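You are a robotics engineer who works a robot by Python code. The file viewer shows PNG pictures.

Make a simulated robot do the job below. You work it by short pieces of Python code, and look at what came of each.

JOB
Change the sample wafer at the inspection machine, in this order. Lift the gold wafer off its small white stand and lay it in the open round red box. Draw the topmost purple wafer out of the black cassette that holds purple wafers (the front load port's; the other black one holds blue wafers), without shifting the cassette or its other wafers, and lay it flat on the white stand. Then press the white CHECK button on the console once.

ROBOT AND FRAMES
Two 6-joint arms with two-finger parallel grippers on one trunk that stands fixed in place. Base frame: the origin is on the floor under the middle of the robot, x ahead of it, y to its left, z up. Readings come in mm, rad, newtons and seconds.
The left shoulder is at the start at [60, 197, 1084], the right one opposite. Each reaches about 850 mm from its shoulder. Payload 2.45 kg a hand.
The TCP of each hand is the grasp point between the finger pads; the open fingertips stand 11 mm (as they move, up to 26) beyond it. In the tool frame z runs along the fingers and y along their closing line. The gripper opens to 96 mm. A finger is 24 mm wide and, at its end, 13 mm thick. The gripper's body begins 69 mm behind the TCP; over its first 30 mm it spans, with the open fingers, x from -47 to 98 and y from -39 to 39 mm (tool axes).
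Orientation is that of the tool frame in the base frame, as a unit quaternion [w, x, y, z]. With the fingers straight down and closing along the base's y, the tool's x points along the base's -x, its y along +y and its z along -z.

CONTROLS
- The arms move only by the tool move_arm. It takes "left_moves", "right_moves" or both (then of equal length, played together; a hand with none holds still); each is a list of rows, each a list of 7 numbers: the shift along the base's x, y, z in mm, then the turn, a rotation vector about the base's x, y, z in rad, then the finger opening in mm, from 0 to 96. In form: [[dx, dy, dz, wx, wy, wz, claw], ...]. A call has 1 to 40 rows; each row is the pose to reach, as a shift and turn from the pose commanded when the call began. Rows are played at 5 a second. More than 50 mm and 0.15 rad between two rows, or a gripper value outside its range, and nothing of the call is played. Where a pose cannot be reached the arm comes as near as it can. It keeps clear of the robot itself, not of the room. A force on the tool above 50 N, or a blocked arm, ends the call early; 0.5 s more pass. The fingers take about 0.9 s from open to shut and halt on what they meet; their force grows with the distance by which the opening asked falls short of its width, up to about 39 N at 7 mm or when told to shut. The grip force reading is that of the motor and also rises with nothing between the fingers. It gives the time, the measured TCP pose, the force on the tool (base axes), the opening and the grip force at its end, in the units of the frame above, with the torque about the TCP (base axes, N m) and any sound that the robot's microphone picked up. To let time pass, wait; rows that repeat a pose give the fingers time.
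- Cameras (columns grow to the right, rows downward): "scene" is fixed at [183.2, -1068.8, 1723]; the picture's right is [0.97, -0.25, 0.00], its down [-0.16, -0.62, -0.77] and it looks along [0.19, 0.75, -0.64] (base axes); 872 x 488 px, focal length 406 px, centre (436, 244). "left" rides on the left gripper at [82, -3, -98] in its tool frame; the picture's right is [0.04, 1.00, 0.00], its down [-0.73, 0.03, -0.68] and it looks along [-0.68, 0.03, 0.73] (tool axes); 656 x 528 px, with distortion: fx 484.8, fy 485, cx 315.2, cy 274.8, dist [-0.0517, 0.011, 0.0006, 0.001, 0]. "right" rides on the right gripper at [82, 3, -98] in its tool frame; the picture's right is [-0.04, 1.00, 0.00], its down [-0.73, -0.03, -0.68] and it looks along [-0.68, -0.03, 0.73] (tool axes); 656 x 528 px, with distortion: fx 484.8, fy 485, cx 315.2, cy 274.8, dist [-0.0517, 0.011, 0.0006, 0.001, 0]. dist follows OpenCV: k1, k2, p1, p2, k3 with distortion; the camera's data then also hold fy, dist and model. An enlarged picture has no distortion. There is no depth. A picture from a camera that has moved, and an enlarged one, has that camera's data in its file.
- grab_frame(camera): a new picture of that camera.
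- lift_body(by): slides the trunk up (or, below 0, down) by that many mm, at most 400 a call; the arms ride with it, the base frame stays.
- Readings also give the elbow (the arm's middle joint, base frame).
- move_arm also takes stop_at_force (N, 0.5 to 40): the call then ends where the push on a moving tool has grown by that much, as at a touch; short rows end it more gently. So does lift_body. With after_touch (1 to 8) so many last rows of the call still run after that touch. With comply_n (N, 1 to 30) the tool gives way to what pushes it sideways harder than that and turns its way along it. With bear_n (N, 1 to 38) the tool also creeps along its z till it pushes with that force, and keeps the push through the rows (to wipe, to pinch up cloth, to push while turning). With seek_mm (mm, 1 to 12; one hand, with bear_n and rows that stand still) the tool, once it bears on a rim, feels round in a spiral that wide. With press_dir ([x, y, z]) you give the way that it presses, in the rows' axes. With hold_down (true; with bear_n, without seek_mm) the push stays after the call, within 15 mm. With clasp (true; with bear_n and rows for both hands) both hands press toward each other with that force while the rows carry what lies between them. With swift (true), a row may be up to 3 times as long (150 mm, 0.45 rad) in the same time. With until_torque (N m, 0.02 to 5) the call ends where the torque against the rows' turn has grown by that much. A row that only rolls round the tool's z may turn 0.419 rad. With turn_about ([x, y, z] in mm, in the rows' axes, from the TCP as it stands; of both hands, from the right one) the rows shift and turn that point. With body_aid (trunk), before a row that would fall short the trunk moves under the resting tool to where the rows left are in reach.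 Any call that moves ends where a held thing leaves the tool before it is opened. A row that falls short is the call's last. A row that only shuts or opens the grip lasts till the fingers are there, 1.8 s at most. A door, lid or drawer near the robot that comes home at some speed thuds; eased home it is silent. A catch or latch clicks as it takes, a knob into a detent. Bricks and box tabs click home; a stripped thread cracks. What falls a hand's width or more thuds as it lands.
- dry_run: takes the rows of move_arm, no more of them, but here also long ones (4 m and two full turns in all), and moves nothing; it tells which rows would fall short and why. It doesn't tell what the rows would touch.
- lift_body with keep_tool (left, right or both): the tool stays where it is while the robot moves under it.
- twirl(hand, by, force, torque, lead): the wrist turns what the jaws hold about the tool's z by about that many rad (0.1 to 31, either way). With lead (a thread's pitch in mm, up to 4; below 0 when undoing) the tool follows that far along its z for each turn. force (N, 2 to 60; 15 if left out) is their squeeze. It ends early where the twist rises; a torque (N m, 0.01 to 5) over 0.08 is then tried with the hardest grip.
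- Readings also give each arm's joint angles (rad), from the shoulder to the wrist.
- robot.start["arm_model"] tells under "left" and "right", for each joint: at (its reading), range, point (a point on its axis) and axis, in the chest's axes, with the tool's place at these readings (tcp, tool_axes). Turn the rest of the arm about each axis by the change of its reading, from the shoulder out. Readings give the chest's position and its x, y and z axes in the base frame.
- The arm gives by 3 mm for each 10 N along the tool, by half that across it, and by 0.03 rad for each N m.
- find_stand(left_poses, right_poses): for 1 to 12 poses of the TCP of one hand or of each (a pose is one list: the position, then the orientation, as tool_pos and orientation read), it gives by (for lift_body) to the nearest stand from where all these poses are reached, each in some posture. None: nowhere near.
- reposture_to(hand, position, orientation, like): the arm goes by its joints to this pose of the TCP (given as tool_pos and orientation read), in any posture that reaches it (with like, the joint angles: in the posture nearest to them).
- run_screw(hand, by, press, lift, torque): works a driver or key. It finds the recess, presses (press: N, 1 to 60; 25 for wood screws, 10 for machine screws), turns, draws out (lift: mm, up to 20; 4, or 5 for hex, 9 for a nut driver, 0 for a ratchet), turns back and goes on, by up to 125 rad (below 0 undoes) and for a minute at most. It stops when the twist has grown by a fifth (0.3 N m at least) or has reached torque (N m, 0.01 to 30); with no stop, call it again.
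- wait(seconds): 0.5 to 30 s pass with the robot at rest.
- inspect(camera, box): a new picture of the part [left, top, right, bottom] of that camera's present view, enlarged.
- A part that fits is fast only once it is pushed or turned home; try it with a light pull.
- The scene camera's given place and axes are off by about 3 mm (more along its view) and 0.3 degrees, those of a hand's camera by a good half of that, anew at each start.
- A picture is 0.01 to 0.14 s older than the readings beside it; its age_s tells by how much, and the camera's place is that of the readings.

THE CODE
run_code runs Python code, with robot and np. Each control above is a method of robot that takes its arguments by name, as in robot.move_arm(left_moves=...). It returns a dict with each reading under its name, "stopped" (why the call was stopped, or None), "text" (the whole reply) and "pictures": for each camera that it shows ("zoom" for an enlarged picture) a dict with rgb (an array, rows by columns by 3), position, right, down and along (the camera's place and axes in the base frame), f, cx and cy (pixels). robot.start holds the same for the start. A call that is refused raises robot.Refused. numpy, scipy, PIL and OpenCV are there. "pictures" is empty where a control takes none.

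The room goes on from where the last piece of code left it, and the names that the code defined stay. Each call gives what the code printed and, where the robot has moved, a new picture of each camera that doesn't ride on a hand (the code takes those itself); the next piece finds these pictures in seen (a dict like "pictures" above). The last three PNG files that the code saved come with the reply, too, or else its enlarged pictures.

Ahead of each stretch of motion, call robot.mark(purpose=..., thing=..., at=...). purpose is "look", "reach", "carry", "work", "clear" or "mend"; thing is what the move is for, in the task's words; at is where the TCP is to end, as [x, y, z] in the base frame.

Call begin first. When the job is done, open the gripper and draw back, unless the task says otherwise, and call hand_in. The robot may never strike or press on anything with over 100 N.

Request:
begin()

```text
The code runs in /workdir/runs/start0.
time: 0.0
left_tool_pos: [303.0, -16.1, 1329.3]
left_orientation: [0.0, 0.0, 1.0, -0.001]
left_wrist_force: [0.7, -0.3, 0.1]
left_moment: [-0.01, -0.03, 0.01]
left_width: 96.0
left_grip_force: 0.0
left_joint angles: [-0.977, 0.374, 0.0, 1.079, -0.209, 1.972, 0.923]
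left_elbow: [147.3, 177.3, 1410.5]
right_tool_pos: [283.6, -335.3, 1329.0]
right_orientation: [0.002, 0.001, 1.0, 0.001]
right_wrist_force: [-0.1, 0.2, 0.2]
right_moment: [0.0, -0.02, 0.0]
right_width: 96.1
right_grip_force: 0.0
right_joint angles: [-0.136, -0.168, 0.0, 1.314, -0.384, 2.012, -0.024]
right_elbow: [38.9, -314.9, 1397.7]
trunk travel left (down, up): [-559.0, 31.0]
chest position: [0.2, -0.5, 1082.5]
chest axes: [[1.0, -0.0002, -0.0003], [0.0002, 1.0, 0.0], [0.0003, 0.0, 1.0]]
at 0 s; pictures: scene
```

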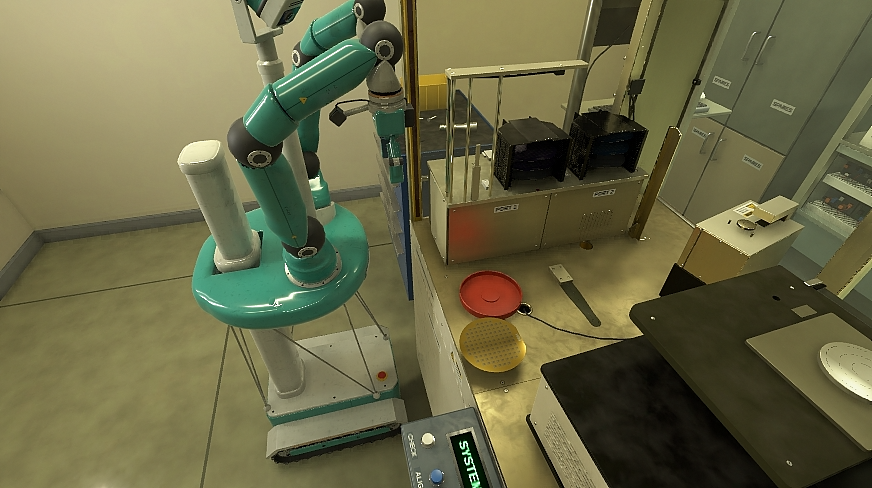

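```python
import numpy as np, cv2
from PIL import Image
print(robot.start.keys())
for k,v in robot.start.items():
    if k not in('pictures','text'): print(k,v)
def save(p,name):
    Image.fromarray(np.asarray(p['rgb']).astype(np.uint8)).save(name)
S=robot.start['pictures']['scene']
print({k:v for k,v in S.items() if k!='rgb'})
L=robot.grab_frame(camera='left')['pictures']; print(L.keys())
R=robot.grab_frame(camera='right')['pictures']
L0=L['left'];R0=R['right']
save(L0,'l.png');save(R0,'r.png')
print({k:v for k,v in L0.items() if k!='rgb'})
print({k:v for k,v in R0.items() if k!='rgb'})
```

```text
dict_keys(['stopped', 'text', 'time', 'left_tool_pos', 'left_orientation', 'left_wrist_force', 'left_moment', 'left_width', 'left_grip_force', 'left_joint angles', 'left_elbow', 'right_tool_pos', 'right_orientation', 'right_wrist_force', 'right_moment', 'right_width', 'right_grip_force', 'right_joint angles', 'right_elbow', 'trunk travel left (down, up)', 'chest position', 'chest axes', 'pictures', 'arm_model'])
stopped None
time 0.0
left_tool_pos [303.0, -16.1, 1329.3]
left_orientation [0.0, 0.0, 1.0, -0.001]
left_wrist_force [0.7, -0.3, 0.1]
left_moment [-0.01, -0.03, 0.01]
left_width 96.0
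left_grip_force 0.0
left_joint angles [-0.977, 0.374, 0.0, 1.079, -0.209, 1.972, 0.923]
left_elbow [147.3, 177.3, 1410.5]
right_tool_pos [283.6, -335.3, 1329.0]
right_orientation [0.002, 0.001, 1.0, 0.001]
right_wrist_force [-0.1, 0.2, 0.2]
right_moment [0.0, -0.02, 0.0]
right_width 96.1
right_grip_force 0.0
right_joint angles [-0.136, -0.168, 0.0, 1.314, -0.384, 2.012, -0.024]
right_elbow [38.9, -314.9, 1397.7]
trunk travel left (down, up) [-559.0, 31.0]
chest position [0.2, -0.5, 1082.5]
chest axes [[1.0, -0.0002, -0.0003], [0.0002, 1.0, 0.0], [0.0003, 0.0, 1.0]]
arm_model {'left': {'at': [-0.97721, 0.37437, 0.0, 1.07879, -0.20892, 1.97275, 0.92276], 'range': [[-2.25147, 2.25147], [-1.46608, 2.05949], [0.0, 0.0], [0.03491, 2.56563], [-2.86234, 2.86234], [-2.00713, 2.00713], [-3.00197, 3.00197]], 'point': [[59.7, 143.0, -147.0], [59.7, 197.2, 1.5], [80.2, 200.7, 99.8], [146.5, 178.6, 326.2], [194.9, 127.0, 394.0], [302.6, -15.1, 470.2], [302.6, -15.3, 400.2]], 'axis': [[-0.0003, 0.3429, 0.9394], [0.829, 0.5254, -0.1916], [0.0, 0.0, 0.0], [0.829, 0.5254, -0.1916], [-0.5554, 0.733, -0.3928], [0.7973, 0.6036, -0.0009], [-0.0003, 0.0018, 1.0]], 'slides': [False, False, False, False, False, False, False], 'tcp': [302.6, -15.5, 248.6], 'tool_axes': [[-1.0, 0.0, -0.0003], [0.0, 1.0, -0.0018], [0.0003, -0.0018, -1.0]]}, 'right': {'at': [-0.13701, -0.16825, 0.0, 1.31371, -0.3838, 2.01167, -0.02478], 'range': [[-2.25147, 2.25147], [-1.46608, 2.05949], [0.0, 0.0], [0.03491, 2.56563], [-2.86234, 2.86234], [-2.00713, 2.00713], [-3.00197, 3.00197]], 'point': [[59.7, -142.9, -147.0], [59.7, -197.2, 1.5], [43.0, -233.3, 93.7], [38.7, -315.1, 316.2], [106.5, -330.3, 385.1], [281.5, -335.1, 468.6], [281.8, -334.9, 398.6]], 'axis': [[0.0003, 0.3429, -0.9394], [-0.1367, 0.9306, 0.3396], [0.0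, 0.0, 0.0], [-0.1367, 0.9306, 0.3396], [0.9022, -0.0246, 0.4306], [0.0264, 0.9997, 0.0019], [0.0043, 0.0017, -1.0]], 'slides': [False, False, False, False, False, False, False], 'tcp': [282.5, -334.7, 247.0], 'tool_axes': [[-1.0, 0.0015, -0.0043], [0.0015, 1.0, 0.0017], [0.0043, 0.0017, -1.0]]}}
{'position': array([  183.2, -1068.8,  1723. ]), 'right': array([ 0.9676, -0.2525,  0.    ]), 'down': array([-0.1606, -0.6154, -0.7717]), 'along': array([ 0.1948,  0.7467, -0.636 ]), 'f': 406.4, 'cx': 436.0, 'cy': 244.0, 'age_s': 0.097}
dict_keys(['left'])
{'position': array([ 222.3,  -19.3, 1428.5]), 'right': array([-0.0401,  0.9992, -0.0031]), 'down': array([0.7342, 0.0316, 0.6782]), 'along': array([ 0.6777,  0.025 , -0.7349]), 'f': 484.8, 'cx': 315.2, 'cy': 274.8, 'fy': 485.0, 'dist': array([-0.0517,  0.011 ,  0.0006,  0.001 ,  0.    ]), 'model': 'radial', 'age_s': 0.02}
{'position': array([ 202.4, -332.6, 1425.3]), 'right': array([4.240e-02, 9.991e-01, 4.000e-04]), 'down': array([ 0.7307, -0.0313,  0.682 ]), 'along': array([ 0.6814, -0.0286, -0.7313]), 'f': 484.8, 'cx': 315.2, 'cy': 274.8, 'fy': 485.0, 'dist': array([-0.0517,  0.011 ,  0.0006,  0.001 ,  0.    ]), 'model': 'radial', 'age_s': 0.019}
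at 0 s; pictures: l.png, r.png
```

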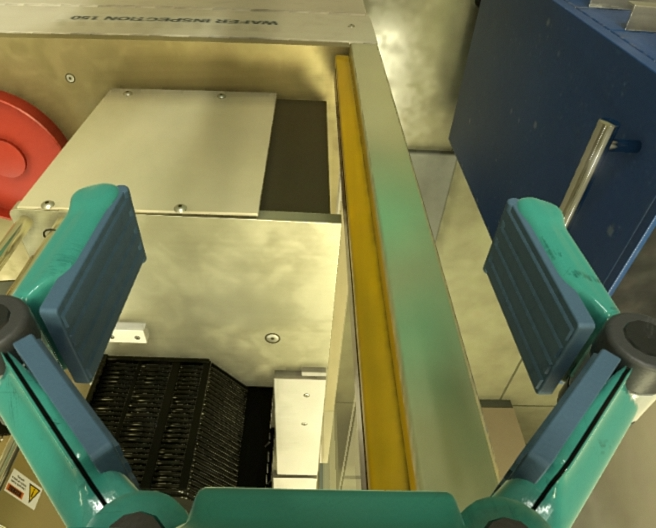

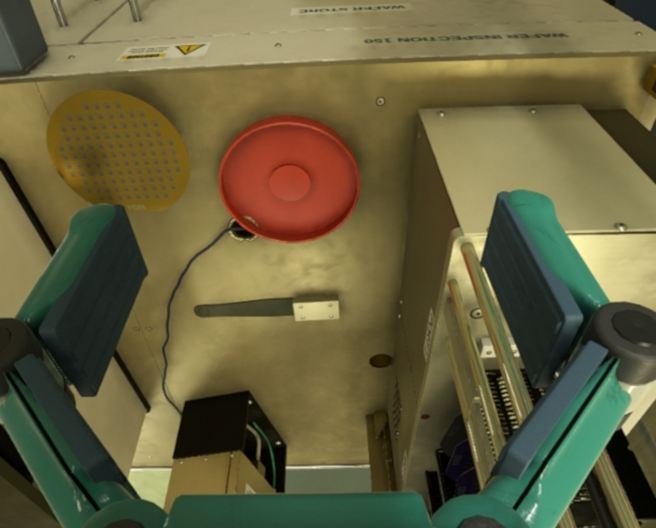

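```python
def zoom(cam,box,name=None):
    p=robot.inspect(camera=cam,box=box)['pictures']['zoom']
    if name: save(p,name)
    return p
Z1=zoom('scene',[430,250,630,400],'z1.png')
Z2=zoom('scene',[430,50,670,230],'z2.png')
Z3=zoom('scene',[380,380,520,488],'z3.png')
print(Z1['rgb'].shape,{k:v for k,v in Z1.items() if k!='rgb'})
```

```text
(488, 872, 3) {'position': array([  183.2, -1068.8,  1723. ]), 'right': array([ 0.9676, -0.2525,  0.    ]), 'down': array([-0.1606, -0.6154, -0.7717]), 'along': array([ 0.1948,  0.7467, -0.636 ]), 'f': 1322.2, 'cx': 130.2, 'cy': -19.5, 'age_s': 0.097}
at 0 s; pictures: z1.png, z2.png, z3.png
```

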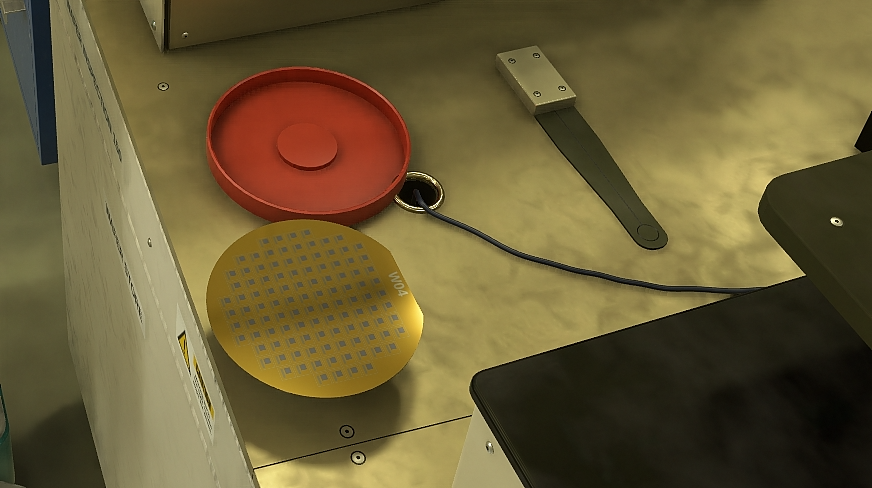

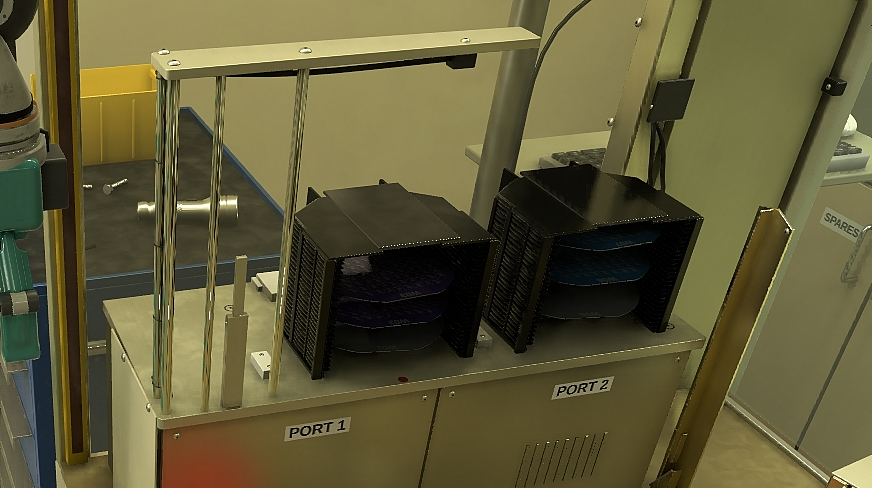

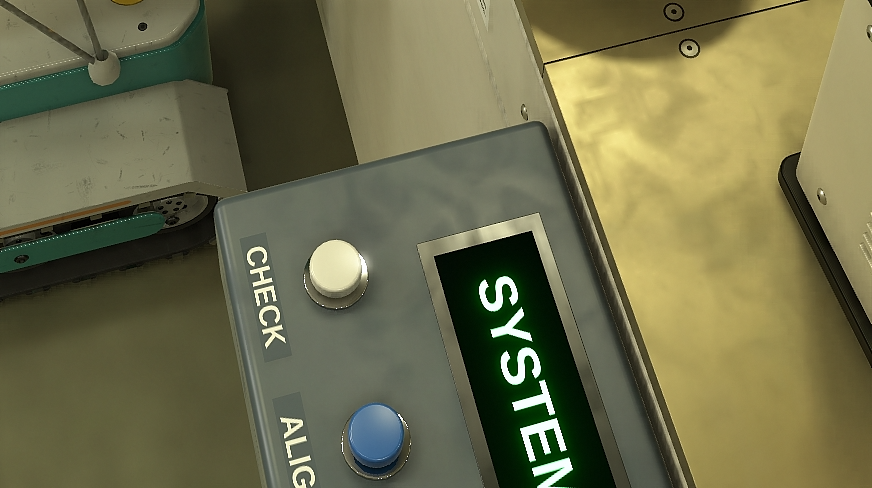

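```python
def gam(p,name,g=0.5):
    a=(np.asarray(p['rgb'])/255.)**g*255
    Image.fromarray(a.astype(np.uint8)).save(name)
Z4=zoom('scene',[480,110,590,200]); gam(Z4,'z1.png',0.55)
Z5=zoom('right',[30,70,230,230],'z2.png')
Z6=zoom('right',[190,95,390,255],'z3.png')
for z in (Z4,Z5,Z6): print(z['rgb'].shape,{k:v for k,v in z.items() if k!='rgb'})
```

```text
(488, 872, 3) {'position': array([  183.2, -1068.8,  1723. ]), 'right': array([ 0.9676, -0.2525,  0.    ]), 'down': array([-0.1606, -0.6154, -0.7717]), 'along': array([ 0.1948,  0.7467, -0.636 ]), 'f': 2203.7, 'cx': -100.8, 'cy': 726.6, 'age_s': 0.097}
(527, 656, 3) {'position': array([ 202.4, -332.6, 1425.3]), 'right': array([4.240e-02, 9.991e-01, 4.000e-04]), 'down': array([ 0.7307, -0.0313,  0.682 ]), 'along': array([ 0.6814, -0.0286, -0.7313]), 'f': 1529.2, 'cx': 925.5, 'cy': 666.5, 'age_s': 0.019}
(527, 656, 3) {'position': array([ 202.4, -332.6, 1425.3]), 'right': array([4.240e-02, 9.991e-01, 4.000e-04]), 'down': array([ 0.7307, -0.0313,  0.682 ]), 'along': array([ 0.6814, -0.0286, -0.7313]), 'f': 1574.1, 'cx': 411.3, 'cy': 590.9, 'age_s': 0.019}
at 0 s; pictures: z1.png, z2.png, z3.png
```

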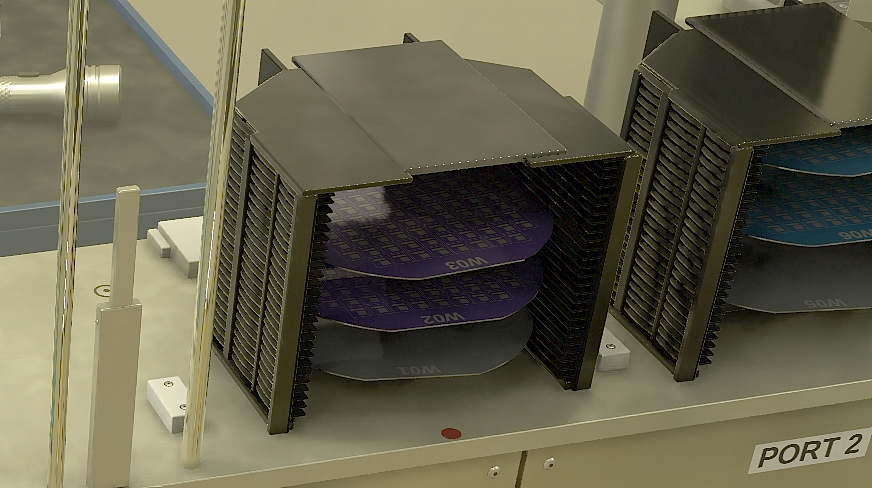

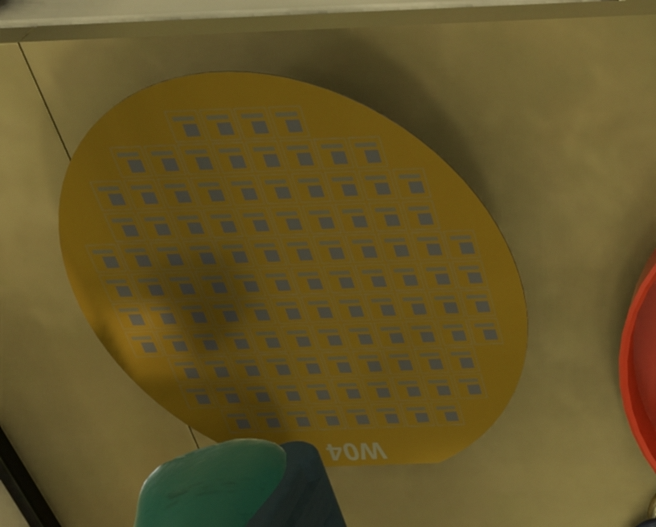

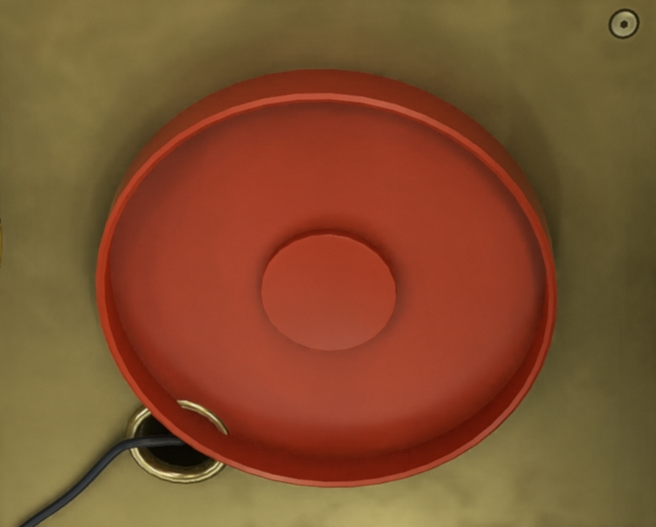

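```python
from scipy.optimize import least_squares
from scipy.spatial.transform import Rotation as Rot
def ray(p,u,v):
    fx=p['f'];fy=p.get('fy',fx)
    if 'dist' in p and p['dist'] is not None:
        K=np.array([[fx,0,p['cx']],[0,fy,p['cy']],[0,0,1.]])
        x,y=cv2.undistortPoints(np.array([[[u,v]]],float),K,np.array(p['dist'],float))[0,0]
    else: x=(u-p['cx'])/fx;y=(v-p['cy'])/fy
    d=np.array(p['along'])+x*np.array(p['right'])+y*np.array(p['down'])
    return np.array(p['position'],float),d/np.linalg.norm(d)
def proj(p,X):
    X=np.atleast_2d(X)-np.array(p['position'])
    z=X@p['along'];x=X@p['right']/z;y=X@p['down']/z
    if 'dist' in p and p['dist'] is not None:
        k1,k2,p1,p2,k3=p['dist'];r2=x*x+y*y;c=1+k1*r2+k2*r2**2+k3*r2**3
        x,y=x*c+2*p1*x*y+p2*(r2+2*x*x),y*c+p1*(r2+2*y*y)+2*p2*x*y
    return np.c_[p['cx']+p['f']*x,p['cy']+p.get('fy',p['f'])*y]
def tri(*obs):
    A=np.zeros((3,3));b=np.zeros(3);rs=[]
    for p,u,v in obs:
        o,d=ray(p,u,v);M=np.eye(3)-np.outer(d,d);A+=M;b+=M@o;rs.append((o,M))
    X=np.linalg.solve(A,b)
    return X.round(1),[round(float(np.linalg.norm(M@(X-o))),1) for o,M in rs]
def onz(p,u,v,z):
    o,d=ray(p,u,v);return o+d*(z-o[2])/d[2]
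def onax(p,u,v,ax,z):
    o,d=ray(p,u,v);return o+d*(z-o[ax])/d[ax]
print('table screw',tri((Z1,163,86.5),(Z6,624,23.5)), tri((Z1,163,86.5),(Z6,624,23.5),(L0,70,78)))
print('box boss',tri((Z1,307,145),(Z6,329,292)))
print('blade screws',tri((Z1,511.5,61),(R0,331,305)),tri((Z1,562,88.5),(R0,306,318)))
# edge points
def mask_contour(p,fn):
    hsv=cv2.cvtColor(np.asarray(p['rgb']).astype(np.uint8),cv2.COLOR_RGB2HSV)
    m=fn(hsv).astype(np.uint8)
    m=cv2.morphologyEx(m,cv2.MORPH_OPEN,np.ones((3,3)))
    cs,_=cv2.findContours(m,cv2.RETR_EXTERNAL,cv2.CHAIN_APPROX_NONE)
    return max(cs,key=cv2.contourArea)[:,0,:].astype(float)
gf=lambda h:(h[...,0]>14)&(h[...,0]<30)&(h[...,1]>185)
c1=mask_contour(Z1,gf);c5=mask_contour(Z5,gf)
def draw(p,pts_list,name,g=1):
    a=((np.asarray(p['rgb'])/255.)**g*255).astype(np.uint8).copy()
    cols=[(0,255,0),(0,255,255),(255,0,255),(255,255,255),(255,128,0),(80,80,255)]
    for i,pts in enumerate(pts_list):
        for u,v in pts:
            if 0<=u<a.shape[1]-1 and 0<=v<a.shape[0]-1: a[int(round(v)),int(round(u))]=cols[i%6]
    Image.fromarray(a).save(name)
draw(Z1,[c1],'z1.png');draw(Z5,[c5],'z2.png')
```

```text
table screw (array([ 421.4, -271.7,  918.5]), [0.8, 0.8]) (array([ 420.5, -272.4,  919.5]), [0.5, 1.3, 0.9])
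box boss (array([ 514.8, -376.1,  926.6]), [0.6, 0.6])
blade screws (array([ 721.4, -331.5,  932.9]), [1.2, 1.2]) (array([ 750.3, -370.3,  929.9]), [2.1, 2.1])
at 0 s; pictures: z1.png, z2.png
```

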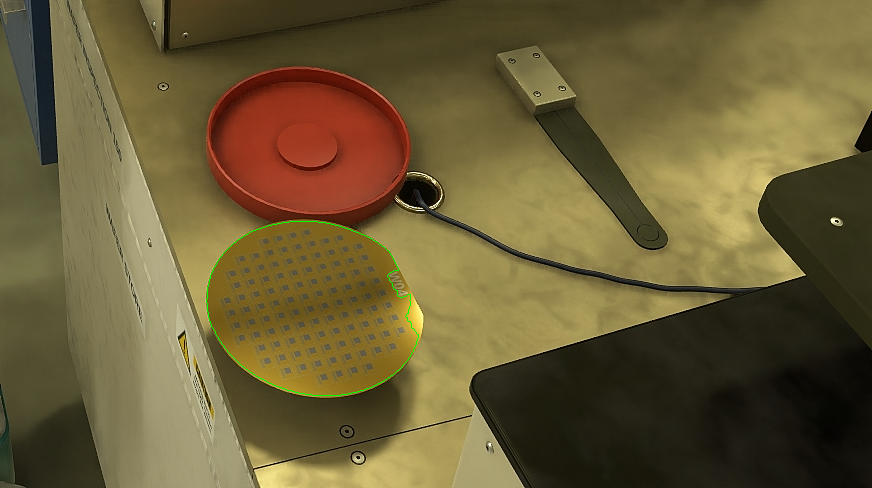

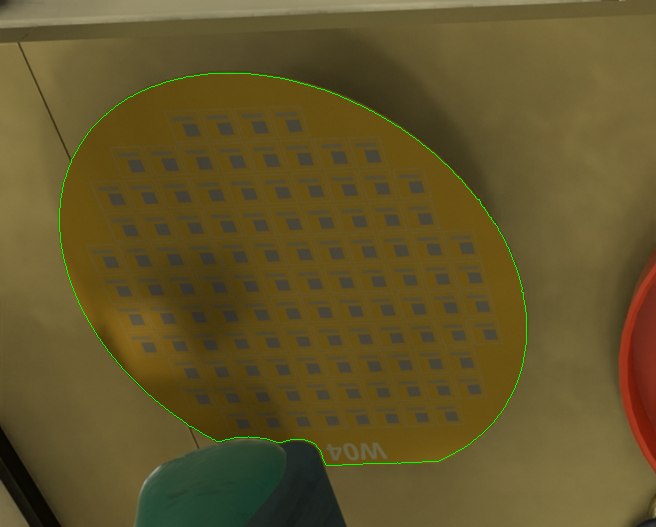

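```python
def backz(p,pts,z):
    return np.array([onz(p,u,v,z) for u,v in pts])
def fitc(obs,x0,fixr=None,fixz=None):
    rays=[]
    for p,pts in obs:
        rr=[ray(p,u,v) for u,v in pts]
        rays.append((rr[0][0],np.array([r[1] for r in rr])))
    def res(x):
        out=[]
        z=x[2] if fixz is None else fixz; r=x[3] if fixr is None else fixr
        for o,D in rays:
            P=o+D*((z-o[2])/D[:,2])[:,None]
            out.append(np.hypot(P[:,0]-x[0],P[:,1]-x[1])-r)
        return np.concatenate(out)
    s=least_squares(res,x0,loss='cauchy',f_scale=0.4)
    return s.x.round(2),np.median(abs(s.fun)).round(2)
a=c1[c1[:,0]<380][::3];b=c5[c5[:,1]<430][::4]
print(fitc([(Z1,a),(Z5,b)],[480,-550,960,75]))
print(fitc([(Z1,a)],[480,-550,960,75],fixr=74.8))
print(fitc([(Z5,b)],[480,-550,960,75],fixr=74.8))
# box rim outer top
r6=[(96,287),(330,487.5),(555,295),(328,94),(128,396),(500,422),(200,122),(470,135),(230,467),(430,468)]
r1=[(207,137),(300,67),(411,147),(318,215),(240,82),(372,90),(240,191),(385,195)]
print('rim',fitc([(Z6,r6),(Z1,r1)],[515,-376,940,80]))
print('rim Z6',fitc([(Z6,r6)],[515,-376,940,80],fixz=940))
boss=[(262,290),(329,234),(396,292),(330,350)]
print('boss',fitc([(Z6,boss),(Z1,[(277,143),(306,124),(337,147),(309,167)])],[515,-376,927,25]))
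print('bottom outer',onz(Z6,328,69,920),onz(Z1,318,228,920))
print('flat',onz(Z5,440,461,965),onz(Z5,326,465,965),onz(Z1,390,251,965),onz(Z1,423,312,965))
Z7=zoom('scene',[450,260,535,325],'z1.png')
Z8=zoom('right',[380,300,580,528]);gam(Z8,'z2.png',0.6)
Z9=zoom('left',[60,300,345,528]);gam(Z9,'z3.png',0.6)
```

```text
(array([ 450.95, -552.55,  966.85,   74.65]), np.float64(0.2))
(array([ 453.73, -543.02,  952.36,   75.  ]), np.float64(0.27))
(array([ 451.46, -552.87,  966.16,   75.  ]), np.float64(0.12))
rim (array([ 516.65, -376.89,  936.49,   83.1 ]), np.float64(0.37))
rim Z6 (array([ 514.57, -376.56,  940.  ,   82.51]), np.float64(0.22))
boss (array([ 514.42, -375.96,  926.14,   24.54]), np.float64(0.14))
bottom outer [ 432.97305179 -370.12054256  920.        ] [ 494.10126761 -455.95176166  920.        ]
flat [ 521.025468   -523.63423468  965.        ] [ 521.00567425 -565.83044137  965.        ] [ 519.35764293 -523.42748074  965.        ] [ 520.22707554 -578.53965552  965.        ]
at 0 s; pictures: z1.png, z2.png, z3.png
```

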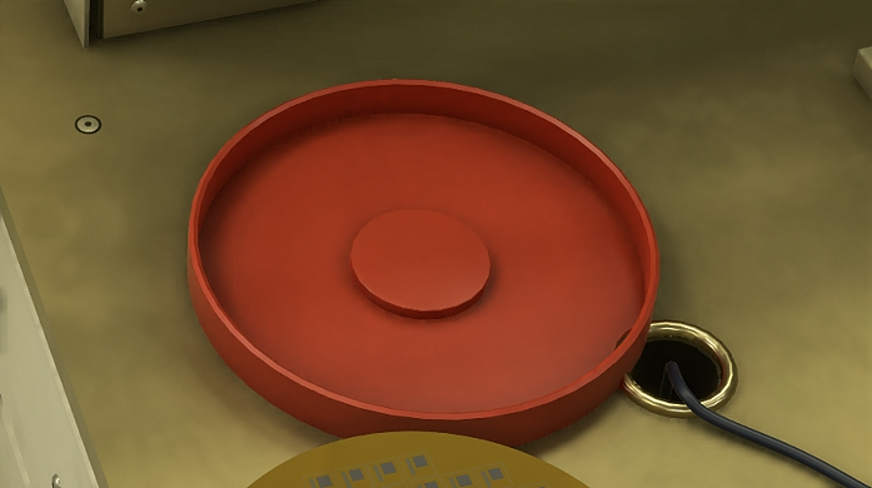

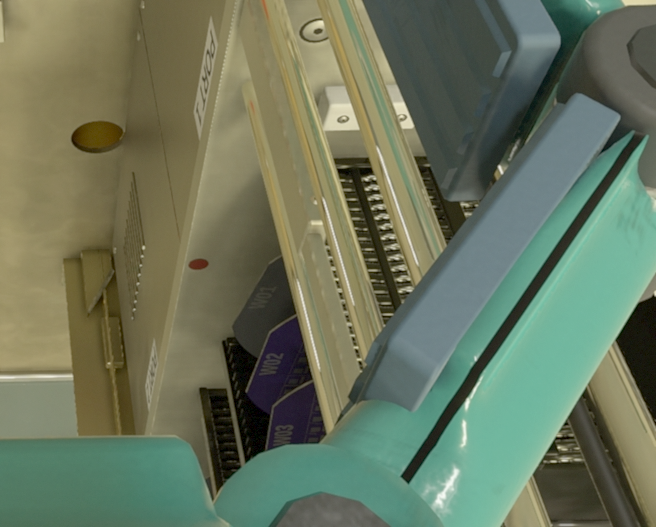

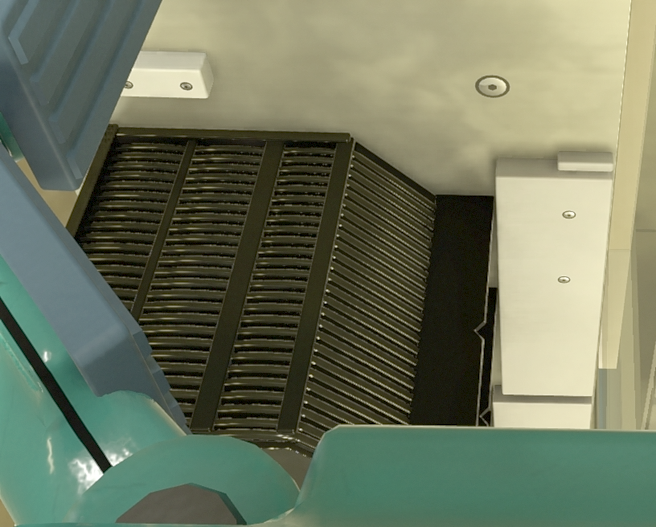

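```python
print('red dot',tri((Z4,451,433.5),(Z8,198,264)))
print('screw',tri((Z4,106,291),(Z9,492,86.5)))
print('W02 text',tri((Z4,442,319),(Z8,273,363)))
print('W01 text',tri((Z4,419,370),(Z8,263,297)))
print('W02 flat L',tri((Z4,388,331),(Z8,272,327)))
print('W02 flat R',tri((Z4,498,319),(Z8,246,391)))
print('W03 flat L',tri((Z4,425,279),(Z8,272,405)))
print('white block screw',tri((Z4,168,384),(Z9,186,86),(Z8,401,117)))
print('port corner',tri((Z2,160,419),(R0,454,231)))
zt=1080
for n,(u,v) in dict(cFL=(270,433),cFL2=(288,432),cFR=(591,388),cFR2=(575,389),cBL=(214,347)).items(): print(n,onz(Z4,u,v,zt).round(1))
for n,(u,v) in dict(a=(160,419),b=(703,339),c=(103,302),rod1=(164,410),rod2=(204,410),rod3=(273,394),post=(232,406)).items(): print(n,onz(Z2,u,v,zt).round(1))
```

```text
red dot (array([ 684.8, -231.9, 1141.2]), [1.4, 1.4])
screw (array([ 568.3,  -46.2, 1139.1]), [1.6, 1.6])
W02 text (array([ 683. , -207.1, 1192.5]), [1.7, 1.7])
W01 text (array([ 675.5, -206.7, 1164.5]), [1.4, 1.4])
W02 flat L (array([ 652.1, -211.9, 1192. ]), [1.0, 1.0])
W02 flat R (array([ 708.4, -215.9, 1193.6]), [1.7, 1.7])
W03 flat L (array([ 664.9, -216. , 1220.3]), [0.9, 0.9])
white block screw (array([ 560.1, -165.9, 1150.9]), [2.1, 1.0, 1.1])
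port corner (array([ 431.6, -237.2, 1137.8]), [1.4, 1.4])
cFL [ 640.3 -120.7 1080. ]
cFL2 [ 650.2 -122.2 1080. ]
cFR [ 833.4 -121.9 1080. ]
cFR2 [ 824.2 -120.6 1080. ]
cBL [ 644.2  -25.  1080. ]
a [ 457.6 -153.2 1080. ]
b [1110.1 -153.2 1080. ]
c [ 460.3  108.6 1080. ]
rod1 [ 466.3 -138.1 1080. ]
rod2 [ 507.1 -148.7 1080. ]
rod3 [ 588.2 -137.9 1080. ]
post [ 538.  -148.9 1080. ]
at 0 s; pictures: none, as the robot has not moved
```

```python
zt=1140
for n,(u,v) in dict(cFL=(270,433),cFL2=(288,432),cFR=(591,388),cFR2=(575,389),cBL=(214,347)).items(): print(n,onz(Z4,u,v,zt).round(1))
for n,(u,v) in dict(a=(160,419),b=(703,339),c=(103,302),rod1=(164,410),rod2=(204,410),rod3=(273,394),post=(232,406)).items(): print(n,onz(Z2,u,v,zt).round(1))
yF=onz(Z4,270,433,zt)[1]
for n,(u,v) in dict(tFL=(303,195),tFR=(641,154)).items(): print(n,onax(Z4,u,v,1,yF).round(1))
print('bar',onax(Z2,165,70,1,-232).round(1),onax(Z2,540,38,1,-232).round(1))
print('post top',onax(Z2,241,257,1,-232).round(1))
# table edge
for u,v in [(414,222),(440,300),(477,410)]: print('edge',onz(S,u,v,920).round(1))
for u,v in [(100,75),(400,62),(600,55)]: print('edgeR',onz(R0,u,v,920).round(1))
print('machine base',onz(S,527,418,920).round(1),onz(R0,0,160,920).round(1),onz(R0,149,410,920).round(1))
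Za=zoom('scene',[500,130,581,176]); gam(Za,'z1.png',0.5)
Zb=zoom('scene',[480,220,872,488]); gam(Zb,'z2.png',0.7)
Zc=zoom('right',[0,0,300,240],'z3.png')
```

```text
cFL [ 597.6 -209.1 1140. ]
cFL2 [ 606.6 -210.5 1140. ]
cFR [ 772.7 -210.2 1140. ]
cFR2 [ 764.3 -209.1 1140. ]
cBL [ 601.2 -122.4 1140. ]
a [ 432.  -238.7 1140. ]
b [1023.6 -238.6 1140. ]
c [ 434.4   -1.3 1140. ]
rod1 [ 439.9 -224.9 1140. ]
rod2 [ 476.8 -234.6 1140. ]
rod3 [ 550.4 -224.7 1140. ]
post [ 504.9 -234.7 1140. ]
tFL [ 599.3 -209.1 1267.5]
tFR [ 771.5 -209.1 1267.3]
bar [ 431.7 -232.  1456.1] [ 752.2 -232.  1456.7]
post top [ 504.4 -232.  1292.9]
edge [387.4   3.7 920. ]
edge [ 380.3 -355.5  920. ]
edge [ 374.7 -672.2  920. ]
edgeR [ 378.6 -564.9  920. ]
edgeR [ 380.5 -253.5  920. ]
edgeR [379.2 -49.4 920. ]
machine base [ 468.  -714.3  920. ] [ 470.2 -719.8  920. ] [1019.6 -692.   920. ]
at 0 s; pictures: z1.png, z2.png, z3.png
```

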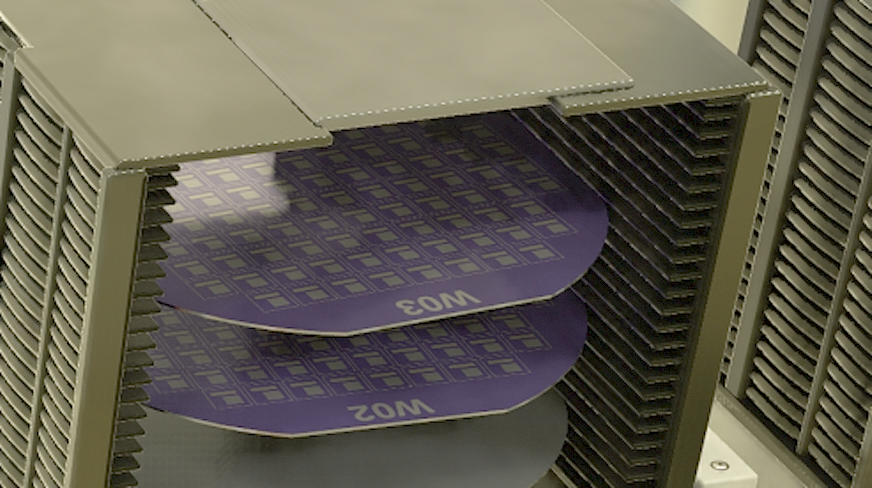

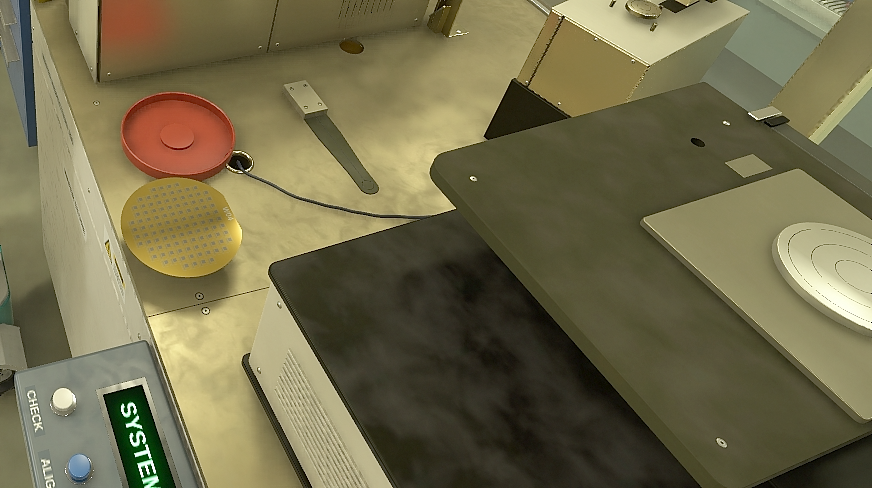

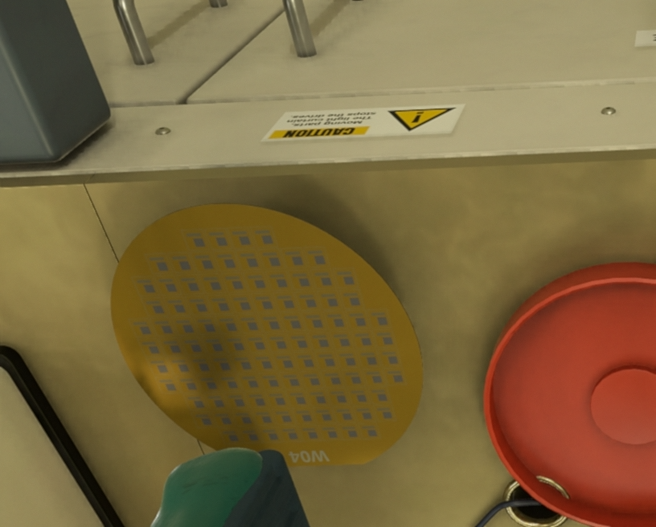

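```python
print('console corner',tri((Z3,545,124),(Zc,55,163)))
print('machine corner top', onax(Zb,270,262,0,478).round(1),onax(Zb,270,262,1,-725).round(1))
AM=robot.start['arm_model']['right']
at=np.array(AM['at']);PT=np.array(AM['point']);AX=np.array(AM['axis']);RG=np.array(AM['range'])
T0=np.array(AM['tool_axes']).T;tcp0=np.array(AM['tcp'])
chest=np.array(robot.start['chest position'])
J=[0,1,3,4,5,6]
def fk(q,dz=0):
    Rm=np.eye(3);t=np.zeros(3);pts=[]
    for i in range(7):
        pts.append(Rm@PT[i]+t)
        if i==2: continue
        Ri=Rot.from_rotvec(AX[i]/np.linalg.norm(AX[i])*(q[i]-at[i])).as_matrix()
        t=t+Rm@(PT[i]-Ri@PT[i]);Rm=Rm@Ri
    c=chest+[0,0,dz]
    return Rm@tcp0+t+c,Rm@T0,np.array(pts)+c
def ik(p,Rt,q0,dz=0):
    def full(x):
        q=np.zeros(7);q[J]=x;return q
    def res(x):
        P,Rm,_=fk(full(x),dz)
        return np.r_[P-p,200*Rot.from_matrix(Rm@Rt.T).as_rotvec()]
    x0=np.clip(np.array(q0)[J],RG[J,0]+1e-4,RG[J,1]-1e-4)
    s=least_squares(res,x0,bounds=(RG[J,0],RG[J,1]))
    return full(s.x),np.linalg.norm(s.fun)
def ori(yaw,pitch,s):
    # yaw: heading of fingers (deg from +x), pitch: down (deg), s=+1 tool y up, -1 tool y down
    y,p=np.radians([yaw,pitch])
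    z=np.array([np.cos(y)*np.cos(p),np.sin(y)*np.cos(p),-np.sin(p)])
    up=np.array([np.cos(y)*np.sin(p),np.sin(y)*np.sin(p),np.cos(p)])*s
    return np.c_[np.cross(up,z),up,z]
def quat(Rm):
    x,y,z,w=Rot.from_matrix(Rm).as_quat();return [float(w),float(x),float(y),float(z)]
def qmat(q): return Rot.from_quat([q[1],q[2],q[3],q[0]]).as_matrix()
rng=np.random.default_rng(0)
def allik(p,Rt,dz=0,n=25):
    sol=[]
    for k in range(n):
        q0=rng.uniform(RG[:,0],RG[:,1]);q,e=ik(p,Rt,q0,dz)
        if e<0.5 and not any(np.abs(q-s).max()<0.05 for s in sol): sol.append(q)
    return sol
np.set_printoptions(suppress=True,precision=2,linewidth=150)
G=np.array([451.3,-552.7,966.]);B=np.array([515,-376.3,938.]);W=np.array([685,-143,1221.])
for s in (1,-1):
  for name,c,yaw,pit in [('G',G,-30,0),('G',G,0,0),('B',B,0,12),('B',B,20,12),('W',W,90,0),('W',W,65,0)]:
    Rt=ori(yaw,pit,s);p=c-62*Rt[:,2]
    for q in allik(p,Rt,n=14):
        _,_,pts=fk(q);print(s,name,yaw,q,'elbow',pts[3].round(),'wrist',pts[5].round())
```

```text
console corner (array([ 375.6, -656.7,  903.3]), [0.9, 0.9])
machine corner top [ 478.  -699.  1083.8] [ 457.3 -725.  1128.8]
1 G -30 [ 1.03  0.65  0.    2.44  2.62  1.7  -1.85] elbow [ 179. -467. 1247.] wrist [ 206. -411.  966.]
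1 G -30 [ 1.03  0.65  0.    2.44 -0.53 -1.7   1.29] elbow [ 179. -467. 1247.] wrist [ 206. -411.  966.]
1 G 0 [ 1.29  0.64  0.    2.03  1.82  1.44 -1.46] elbow [ 123. -488. 1242.] wrist [ 168. -553.  966.]
1 G 0 [ 1.29  0.64  0.    2.03 -1.32 -1.44  1.68] elbow [ 123. -488. 1242.] wrist [ 168. -553.  966.]
1 B 0 [ 0.84  0.57  0.    2.5  -0.78 -1.33  1.26] elbow [ 201. -435. 1276.] wrist [ 238. -376.  997.]
1 B 0 [ 0.84  0.57  0.    2.5   2.37  1.33 -1.88] elbow [ 201. -435. 1276.] wrist [ 238. -376.  997.]
1 B 20 [ 0.97  0.56  0.    2.2  -1.37 -1.15  1.61] elbow [ 177. -451. 1273.] wrist [ 254. -471.  997.]
1 B 20 [ 0.97  0.56  0.    2.2   1.77  1.15 -1.53] elbow [ 177. -451. 1273.] wrist [ 254. -471.  997.]
1 W 65 [ 0.28  0.69  0.    1.14  1.3   1.32 -0.35] elbow [ 291. -340. 1283.] wrist [ 565. -400. 1221.]
1 W 65 [ 0.28  0.69  0.    1.14 -1.84 -1.32  2.8 ] elbow [ 291. -340. 1283.] wrist [ 565. -400. 1221.]
-1 G -30 [1.03 0.65 0.   2.44 2.62 1.7  1.29] elbow [ 179. -467. 1247.] wrist [ 206. -411.  966.]
-1 G -30 [ 1.03  0.65  0.    2.44 -0.53 -1.7  -1.85] elbow [ 179. -467. 1246.] wrist [ 206. -411.  966.]
-1 G 0 [ 1.29  0.64  0.    2.03 -1.32 -1.44 -1.46] elbow [ 123. -488. 1242.] wrist [ 168. -553.  966.]
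-1 G 0 [1.29 0.64 0.   2.03 1.82 1.44 1.68] elbow [ 123. -488. 1242.] wrist [ 168. -553.  966.]
-1 B 0 [0.84 0.58 0.   2.5  2.37 1.33 1.26] elbow [ 201. -435. 1276.] wrist [ 238. -376.  997.]
-1 B 0 [ 0.84  0.58  0.    2.5  -0.78 -1.33 -1.88] elbow [ 201. -435. 1276.] wrist [ 238. -376.  997.]
-1 B 20 [0.97 0.56 0.   2.2  1.77 1.15 1.61] elbow [ 177. -451. 1273.] wrist [ 254. -471.  997.]
-1 B 20 [ 0.97  0.56  0.    2.2  -1.37 -1.15 -1.53] elbow [ 177. -451. 1273.] wrist [ 254. -471.  997.]
-1 W 65 [0.28 0.69 0.   1.14 1.3  1.32 2.8 ] elbow [ 291. -340. 1283.] wrist [ 565. -400. 1221.]
-1 W 65 [ 0.28  0.69  0.    1.14 -1.84 -1.32 -0.34] elbow [ 291. -340. 1283.] wrist [ 565. -400. 1221.]
at 0 s; pictures: none, as the robot has not moved
```

```python
Zd=zoom('scene',[300,20,460,200]); gam(Zd,'z1.png',0.7)
Ze=zoom('right',[0,180,220,440]); gam(Ze,'z2.png',0.7)
Zf=zoom('scene',[170,170,450,350]); gam(Zf,'z3.png',0.7)
```

```text
at 0 s; pictures: z1.png, z2.png, z3.png
```

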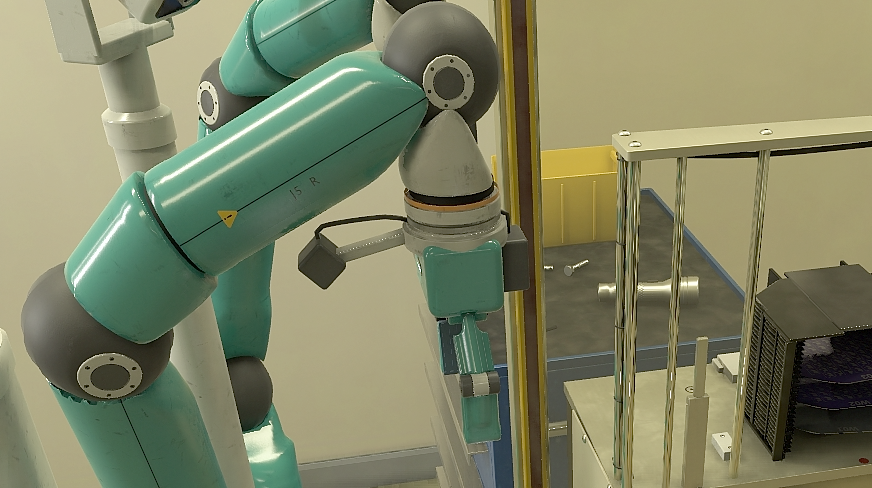

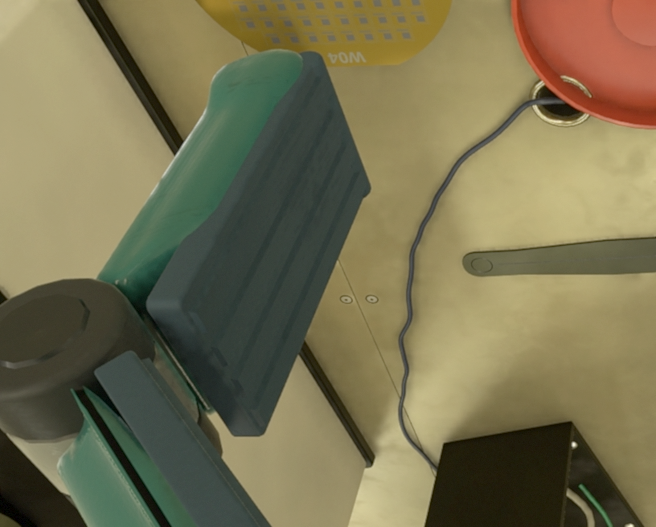

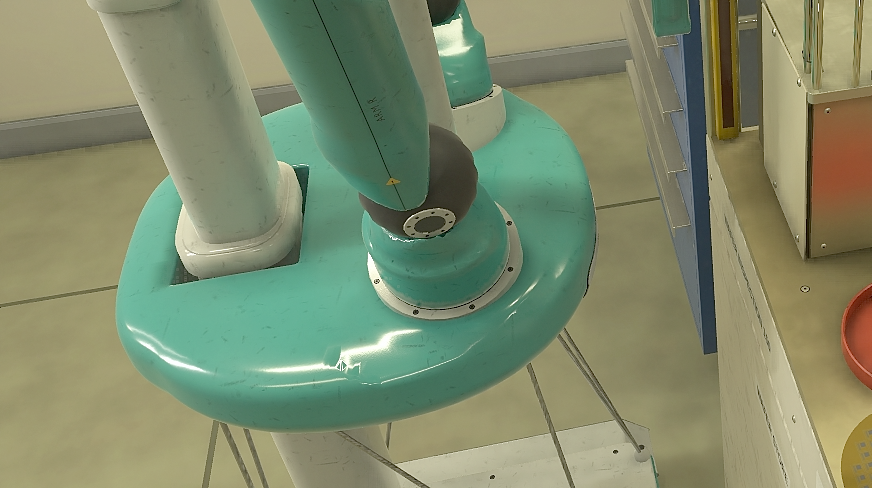

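```python
# finger geometry in tool frame
st=robot.start
def totool(r,X): return qmat(r['right_orientation']).T@(np.array(X)-np.array(r['right_tool_pos']))
def toolcam(p,r):
    Rm=qmat(r['right_orientation']);d=dict(p)
    d['position']=totool(r,p['position'])
    for k in('right','down','along'): d[k]=Rm.T@p[k]
    return d
Zt=toolcam(Ze,st)
for n,(u,v) in dict(tipnear=(322,56),tipfar=(371,190),basenear=(165,318),basefar=(264,435)).items(): print(n,onax(Zt,u,v,1,-48))
for n,(u,v) in dict(padtip=(320,53),t1=(275,49),t2=(220,70),t3=(206,108),t4=(150,195),t5=(98,277),hub=(55,335)).items(): print(n,onax(Zt,u,v,0,11))
q0=at.copy()
Rg=ori(0,0,-1);Pg=np.array([320,-553,966.])
qg,e=ik(Pg,Rg,[1.29,0.64,0,2.03,1.82,1.44,1.68]);print(qg,e)
print('joint path')
for t in np.linspace(0,1,11):
    P,Rm,pts=fk(q0+(qg-q0)*t);print(round(t,1),P.round(),Rm[:,2],Rm[:,0],'el',pts[3].round(),'wr',pts[5].round())
print('slerp path')
P0,R00,_=fk(q0);q=q0.copy();rv=Rot.from_matrix(Rg@R00.T).as_rotvec();print(rv,np.linalg.norm(rv))
for t in np.linspace(0,1,11):
    q,e=ik(P0+(Pg-P0)*t,Rot.from_rotvec(rv*t).as_matrix()@R00,q);_,Rm,pts=fk(q);print(round(t,1),q,round(e,1),Rm[:,2],'el',pts[3].round(),'wr',pts[5].round())
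print('cassette')
q=np.array([0.28,0.69,0,1.14,1.3,1.32,2.8])
for c,yaw in [((665,-183),62),((685,-143),62),((685,-215),62),((685,-260),57),((685,-300),50),((620,-400),35)]:
    Rt=ori(yaw,0,-1);p=np.r_[c,1221]-84*Rt[:,2];q,e=ik(p,Rt,q);print(c,yaw,q,round(e,1),fk(q)[2][[3,5]].round().tolist())
print('box')
q=qg
for yaw,pit in [(15,0),(15,15),(15,30),(15,45),(15,55),(25,45),(0,45)]:
    Rt=ori(yaw,pit,-1);tip=np.r_[B[:2],955]-60*ori(yaw,0,-1)[:,2];p=tip-24*Rt[:,2];q,e=ik(p,Rt,q);print(yaw,pit,q,round(e,1),fk(q)[2][[3,5]].round().tolist())
```

```text
tipnear [ 13.73 -48.     3.09]
tipfar [ -8.85 -48.     2.78]
basenear [ 16.53 -48.   -41.6 ]
basefar [ -6.07 -48.   -38.99]
padtip [ 11.   -50.54   7.85]
t1 [ 11.   -56.95   9.14]
t2 [ 11.   -62.66   4.71]
t3 [ 11.   -61.37  -3.33]
t4 [ 11.   -61.58 -19.  ]
t5 [ 11.   -61.67 -31.2 ]
hub [ 11.   -62.33 -38.64]
[1.47 0.61 0.   2.08 1.66 1.53 1.66] 2.9850552066346086e-13
joint path
0.0 [ 283. -335. 1330.] [ 0.  0. -1.] [-1.  0. -0.] el [  39. -316. 1399.] wr [ 282. -336. 1551.]
0.1 [ 302. -316. 1286.] [-0.13  0.18 -0.97] [-0.97  0.19  0.16] el [  65. -313. 1400.] wr [ 330. -357. 1502.]
0.2 [ 317. -302. 1246.] [-0.22  0.4  -0.89] [-0.86  0.36  0.37] el [  91. -318. 1397.] wr [ 365. -389. 1443.]
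0.3 [ 331. -293. 1211.] [-0.24  0.61 -0.75] [-0.65  0.48  0.59] el [ 114. -330. 1389.] wr [ 384. -429. 1378.]
0.4 [ 348. -293. 1182.] [-0.16  0.8  -0.57] [-0.36  0.49  0.79] el [ 133. -347. 1377.] wr [ 384. -471. 1310.]
0.5 [ 366. -305. 1157.] [ 0.    0.93 -0.38] [-0.04  0.38  0.93] el [ 145. -370. 1360.] wr [ 365. -510. 1240.]
0.6 [ 384. -332. 1132.] [ 0.24  0.95 -0.19] [0.26 0.12 0.96] el [ 150. -396. 1341.] wr [ 331. -543. 1173.]
0.7 [ 395. -375. 1102.] [ 0.51  0.86 -0.04] [ 0.45 -0.23  0.86] el [ 146. -423. 1319.] wr [ 282. -566. 1110.]
0.8 [ 392. -431. 1065.] [0.76 0.65 0.05] [ 0.47 -0.6   0.64] el [ 134. -449. 1295.] wr [ 225. -576. 1054.]
0.9 [ 369. -494. 1020.] [0.93 0.35 0.06] [ 0.31 -0.89  0.34] el [ 112. -473. 1271.] wr [ 162. -571. 1005.]
1.0 [ 320. -553.  966.] [ 1. -0. -0.] [ 0. -1.  0.] el [  82. -492. 1246.] wr [  98. -553.  966.]
slerp path
[-1.21 -1.21  1.21] 2.093763375753428
0.0 [-0.14 -0.17  0.    1.32 -0.38  2.01 -0.02] 0.8 [ 0.01  0.   -1.  ] el [  38. -316. 1399.] wr [ 281. -336. 1551.]
0.1 [-0.1  -0.3   0.    1.57 -0.48  1.75 -0.16] 0.0 [ 0.13 -0.11 -0.99] el [  -4. -317. 1392.] wr [ 257. -332. 1511.]
0.2 [-0.02 -0.42  0.    1.81 -0.55  1.46 -0.29] 0.0 [ 0.27 -0.2  -0.94] el [ -44. -309. 1384.] wr [ 231. -334. 1466.]
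0.3 [ 0.14 -0.53  0.    2.04 -0.58  1.12 -0.47] 0.0 [ 0.41 -0.27 -0.87] el [ -76. -285. 1379.] wr [ 204. -340. 1414.]
0.4 [ 0.41 -0.6   0.    2.25 -0.49  0.69 -0.77] 0.0 [ 0.54 -0.32 -0.78] el [ -85. -240. 1385.] wr [ 178. -352. 1357.]
0.5 [ 0.77 -0.58  0.    2.42  0.27  0.28 -1.78] 0.0 [ 0.67 -0.33 -0.67] el [ -52. -199. 1402.] wr [ 153. -371. 1295.]
0.6 [ 1.   -0.47  0.    2.46  1.29  0.38 -3.  ] 20.5 [ 0.73 -0.3  -0.61] el [  -5. -211. 1414.] wr [ 143. -399. 1256.]
0.7 [ 1.04 -0.34  0.    2.36  1.17  0.45 -3.  ] 69.1 [ 0.72 -0.22 -0.66] el [  20. -245. 1415.] wr [ 157. -436. 1249.]
0.8 [ 1.07 -0.2   0.    2.23  1.06  0.52 -3.  ] 115.8 [ 0.7  -0.15 -0.7 ] el [  45. -287. 1408.] wr [ 175. -478. 1237.]
0.9 [ 1.1  -0.03  0.    2.07  0.96  0.61 -3.  ] 160.1 [ 0.68 -0.06 -0.73] el [  72. -335. 1391.] wr [ 195. -527. 1217.]
1.0 [ 1.14  0.18  0.    1.85  0.87  0.76 -3.  ] 201.6 [ 0.67  0.06 -0.74] el [  99. -388. 1359.] wr [ 213. -589. 1187.]
cassette
(665, -183) 62 [0.4  0.59 0.   1.25 1.3  1.38 2.75] 0.0 [[259.0, -364.0, 1298.0], [522.0, -453.0, 1221.0]]
(685, -143) 62 [0.31 0.62 0.   1.25 1.33 1.29 2.74] 0.0 [[272.0, -348.0, 1297.0], [542.0, -413.0, 1221.0]]
(685, -215) 62 [0.43 0.7  0.   1.01 1.28 1.45 2.86] 0.0 [[281.0, -373.0, 1267.0], [542.0, -485.0, 1221.0]]
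(685, -260) 57 [0.5  0.67 0.   1.03 1.29 1.44 2.85] 0.0 [[267.0, -387.0, 1270.0], [519.0, -516.0, 1221.0]]
(685, -300) 50 [0.56 0.6  0.   1.13 1.33 1.37 2.79] 0.0 [[245.0, -395.0, 1284.0], [489.0, -534.0, 1221.0]]
(620, -400) 35 [0.78 0.36 0.   1.48 1.43 1.32 2.62] 0.0 [[168.0, -402.0, 1329.0], [370.0, -575.0, 1221.0]]
box
15 0 [1.06 0.67 0.   2.27 1.81 1.43 1.43] 0.0 [[175.0, -474.0, 1238.0], [220.0, -455.0, 955.0]]
15 15 [1.   0.47 0.   2.33 1.85 1.12 1.56] 0.0 [[158.0, -439.0, 1297.0], [228.0, -453.0, 1019.0]]
15 30 [0.89 0.3  0.   2.33 1.8  0.77 1.78] 0.0 [[143.0, -400.0, 1340.0], [252.0, -447.0, 1078.0]]
15 45 [0.74 0.2  0.   2.25 1.48 0.42 2.25] 0.0 [[135.0, -372.0, 1362.0], [289.0, -437.0, 1129.0]]
15 55 [0.63 0.19 0.   2.17 0.8  0.3  3.  ] 0.0 [[138.0, -362.0, 1367.0], [321.0, -428.0, 1156.0]]
25 45 [0.79 0.26 0.   2.1  1.11 0.57 2.45] 0.0 [[144.0, -385.0, 1350.0], [303.0, -475.0, 1129.0]]
0 45 [0.6  0.15 0.   2.42 2.47 0.33 1.55] 0.0 [[131.0, -355.0, 1373.0], [281.0, -376.0, 1129.0]]
at 0 s; pictures: none, as the robot has not moved
```

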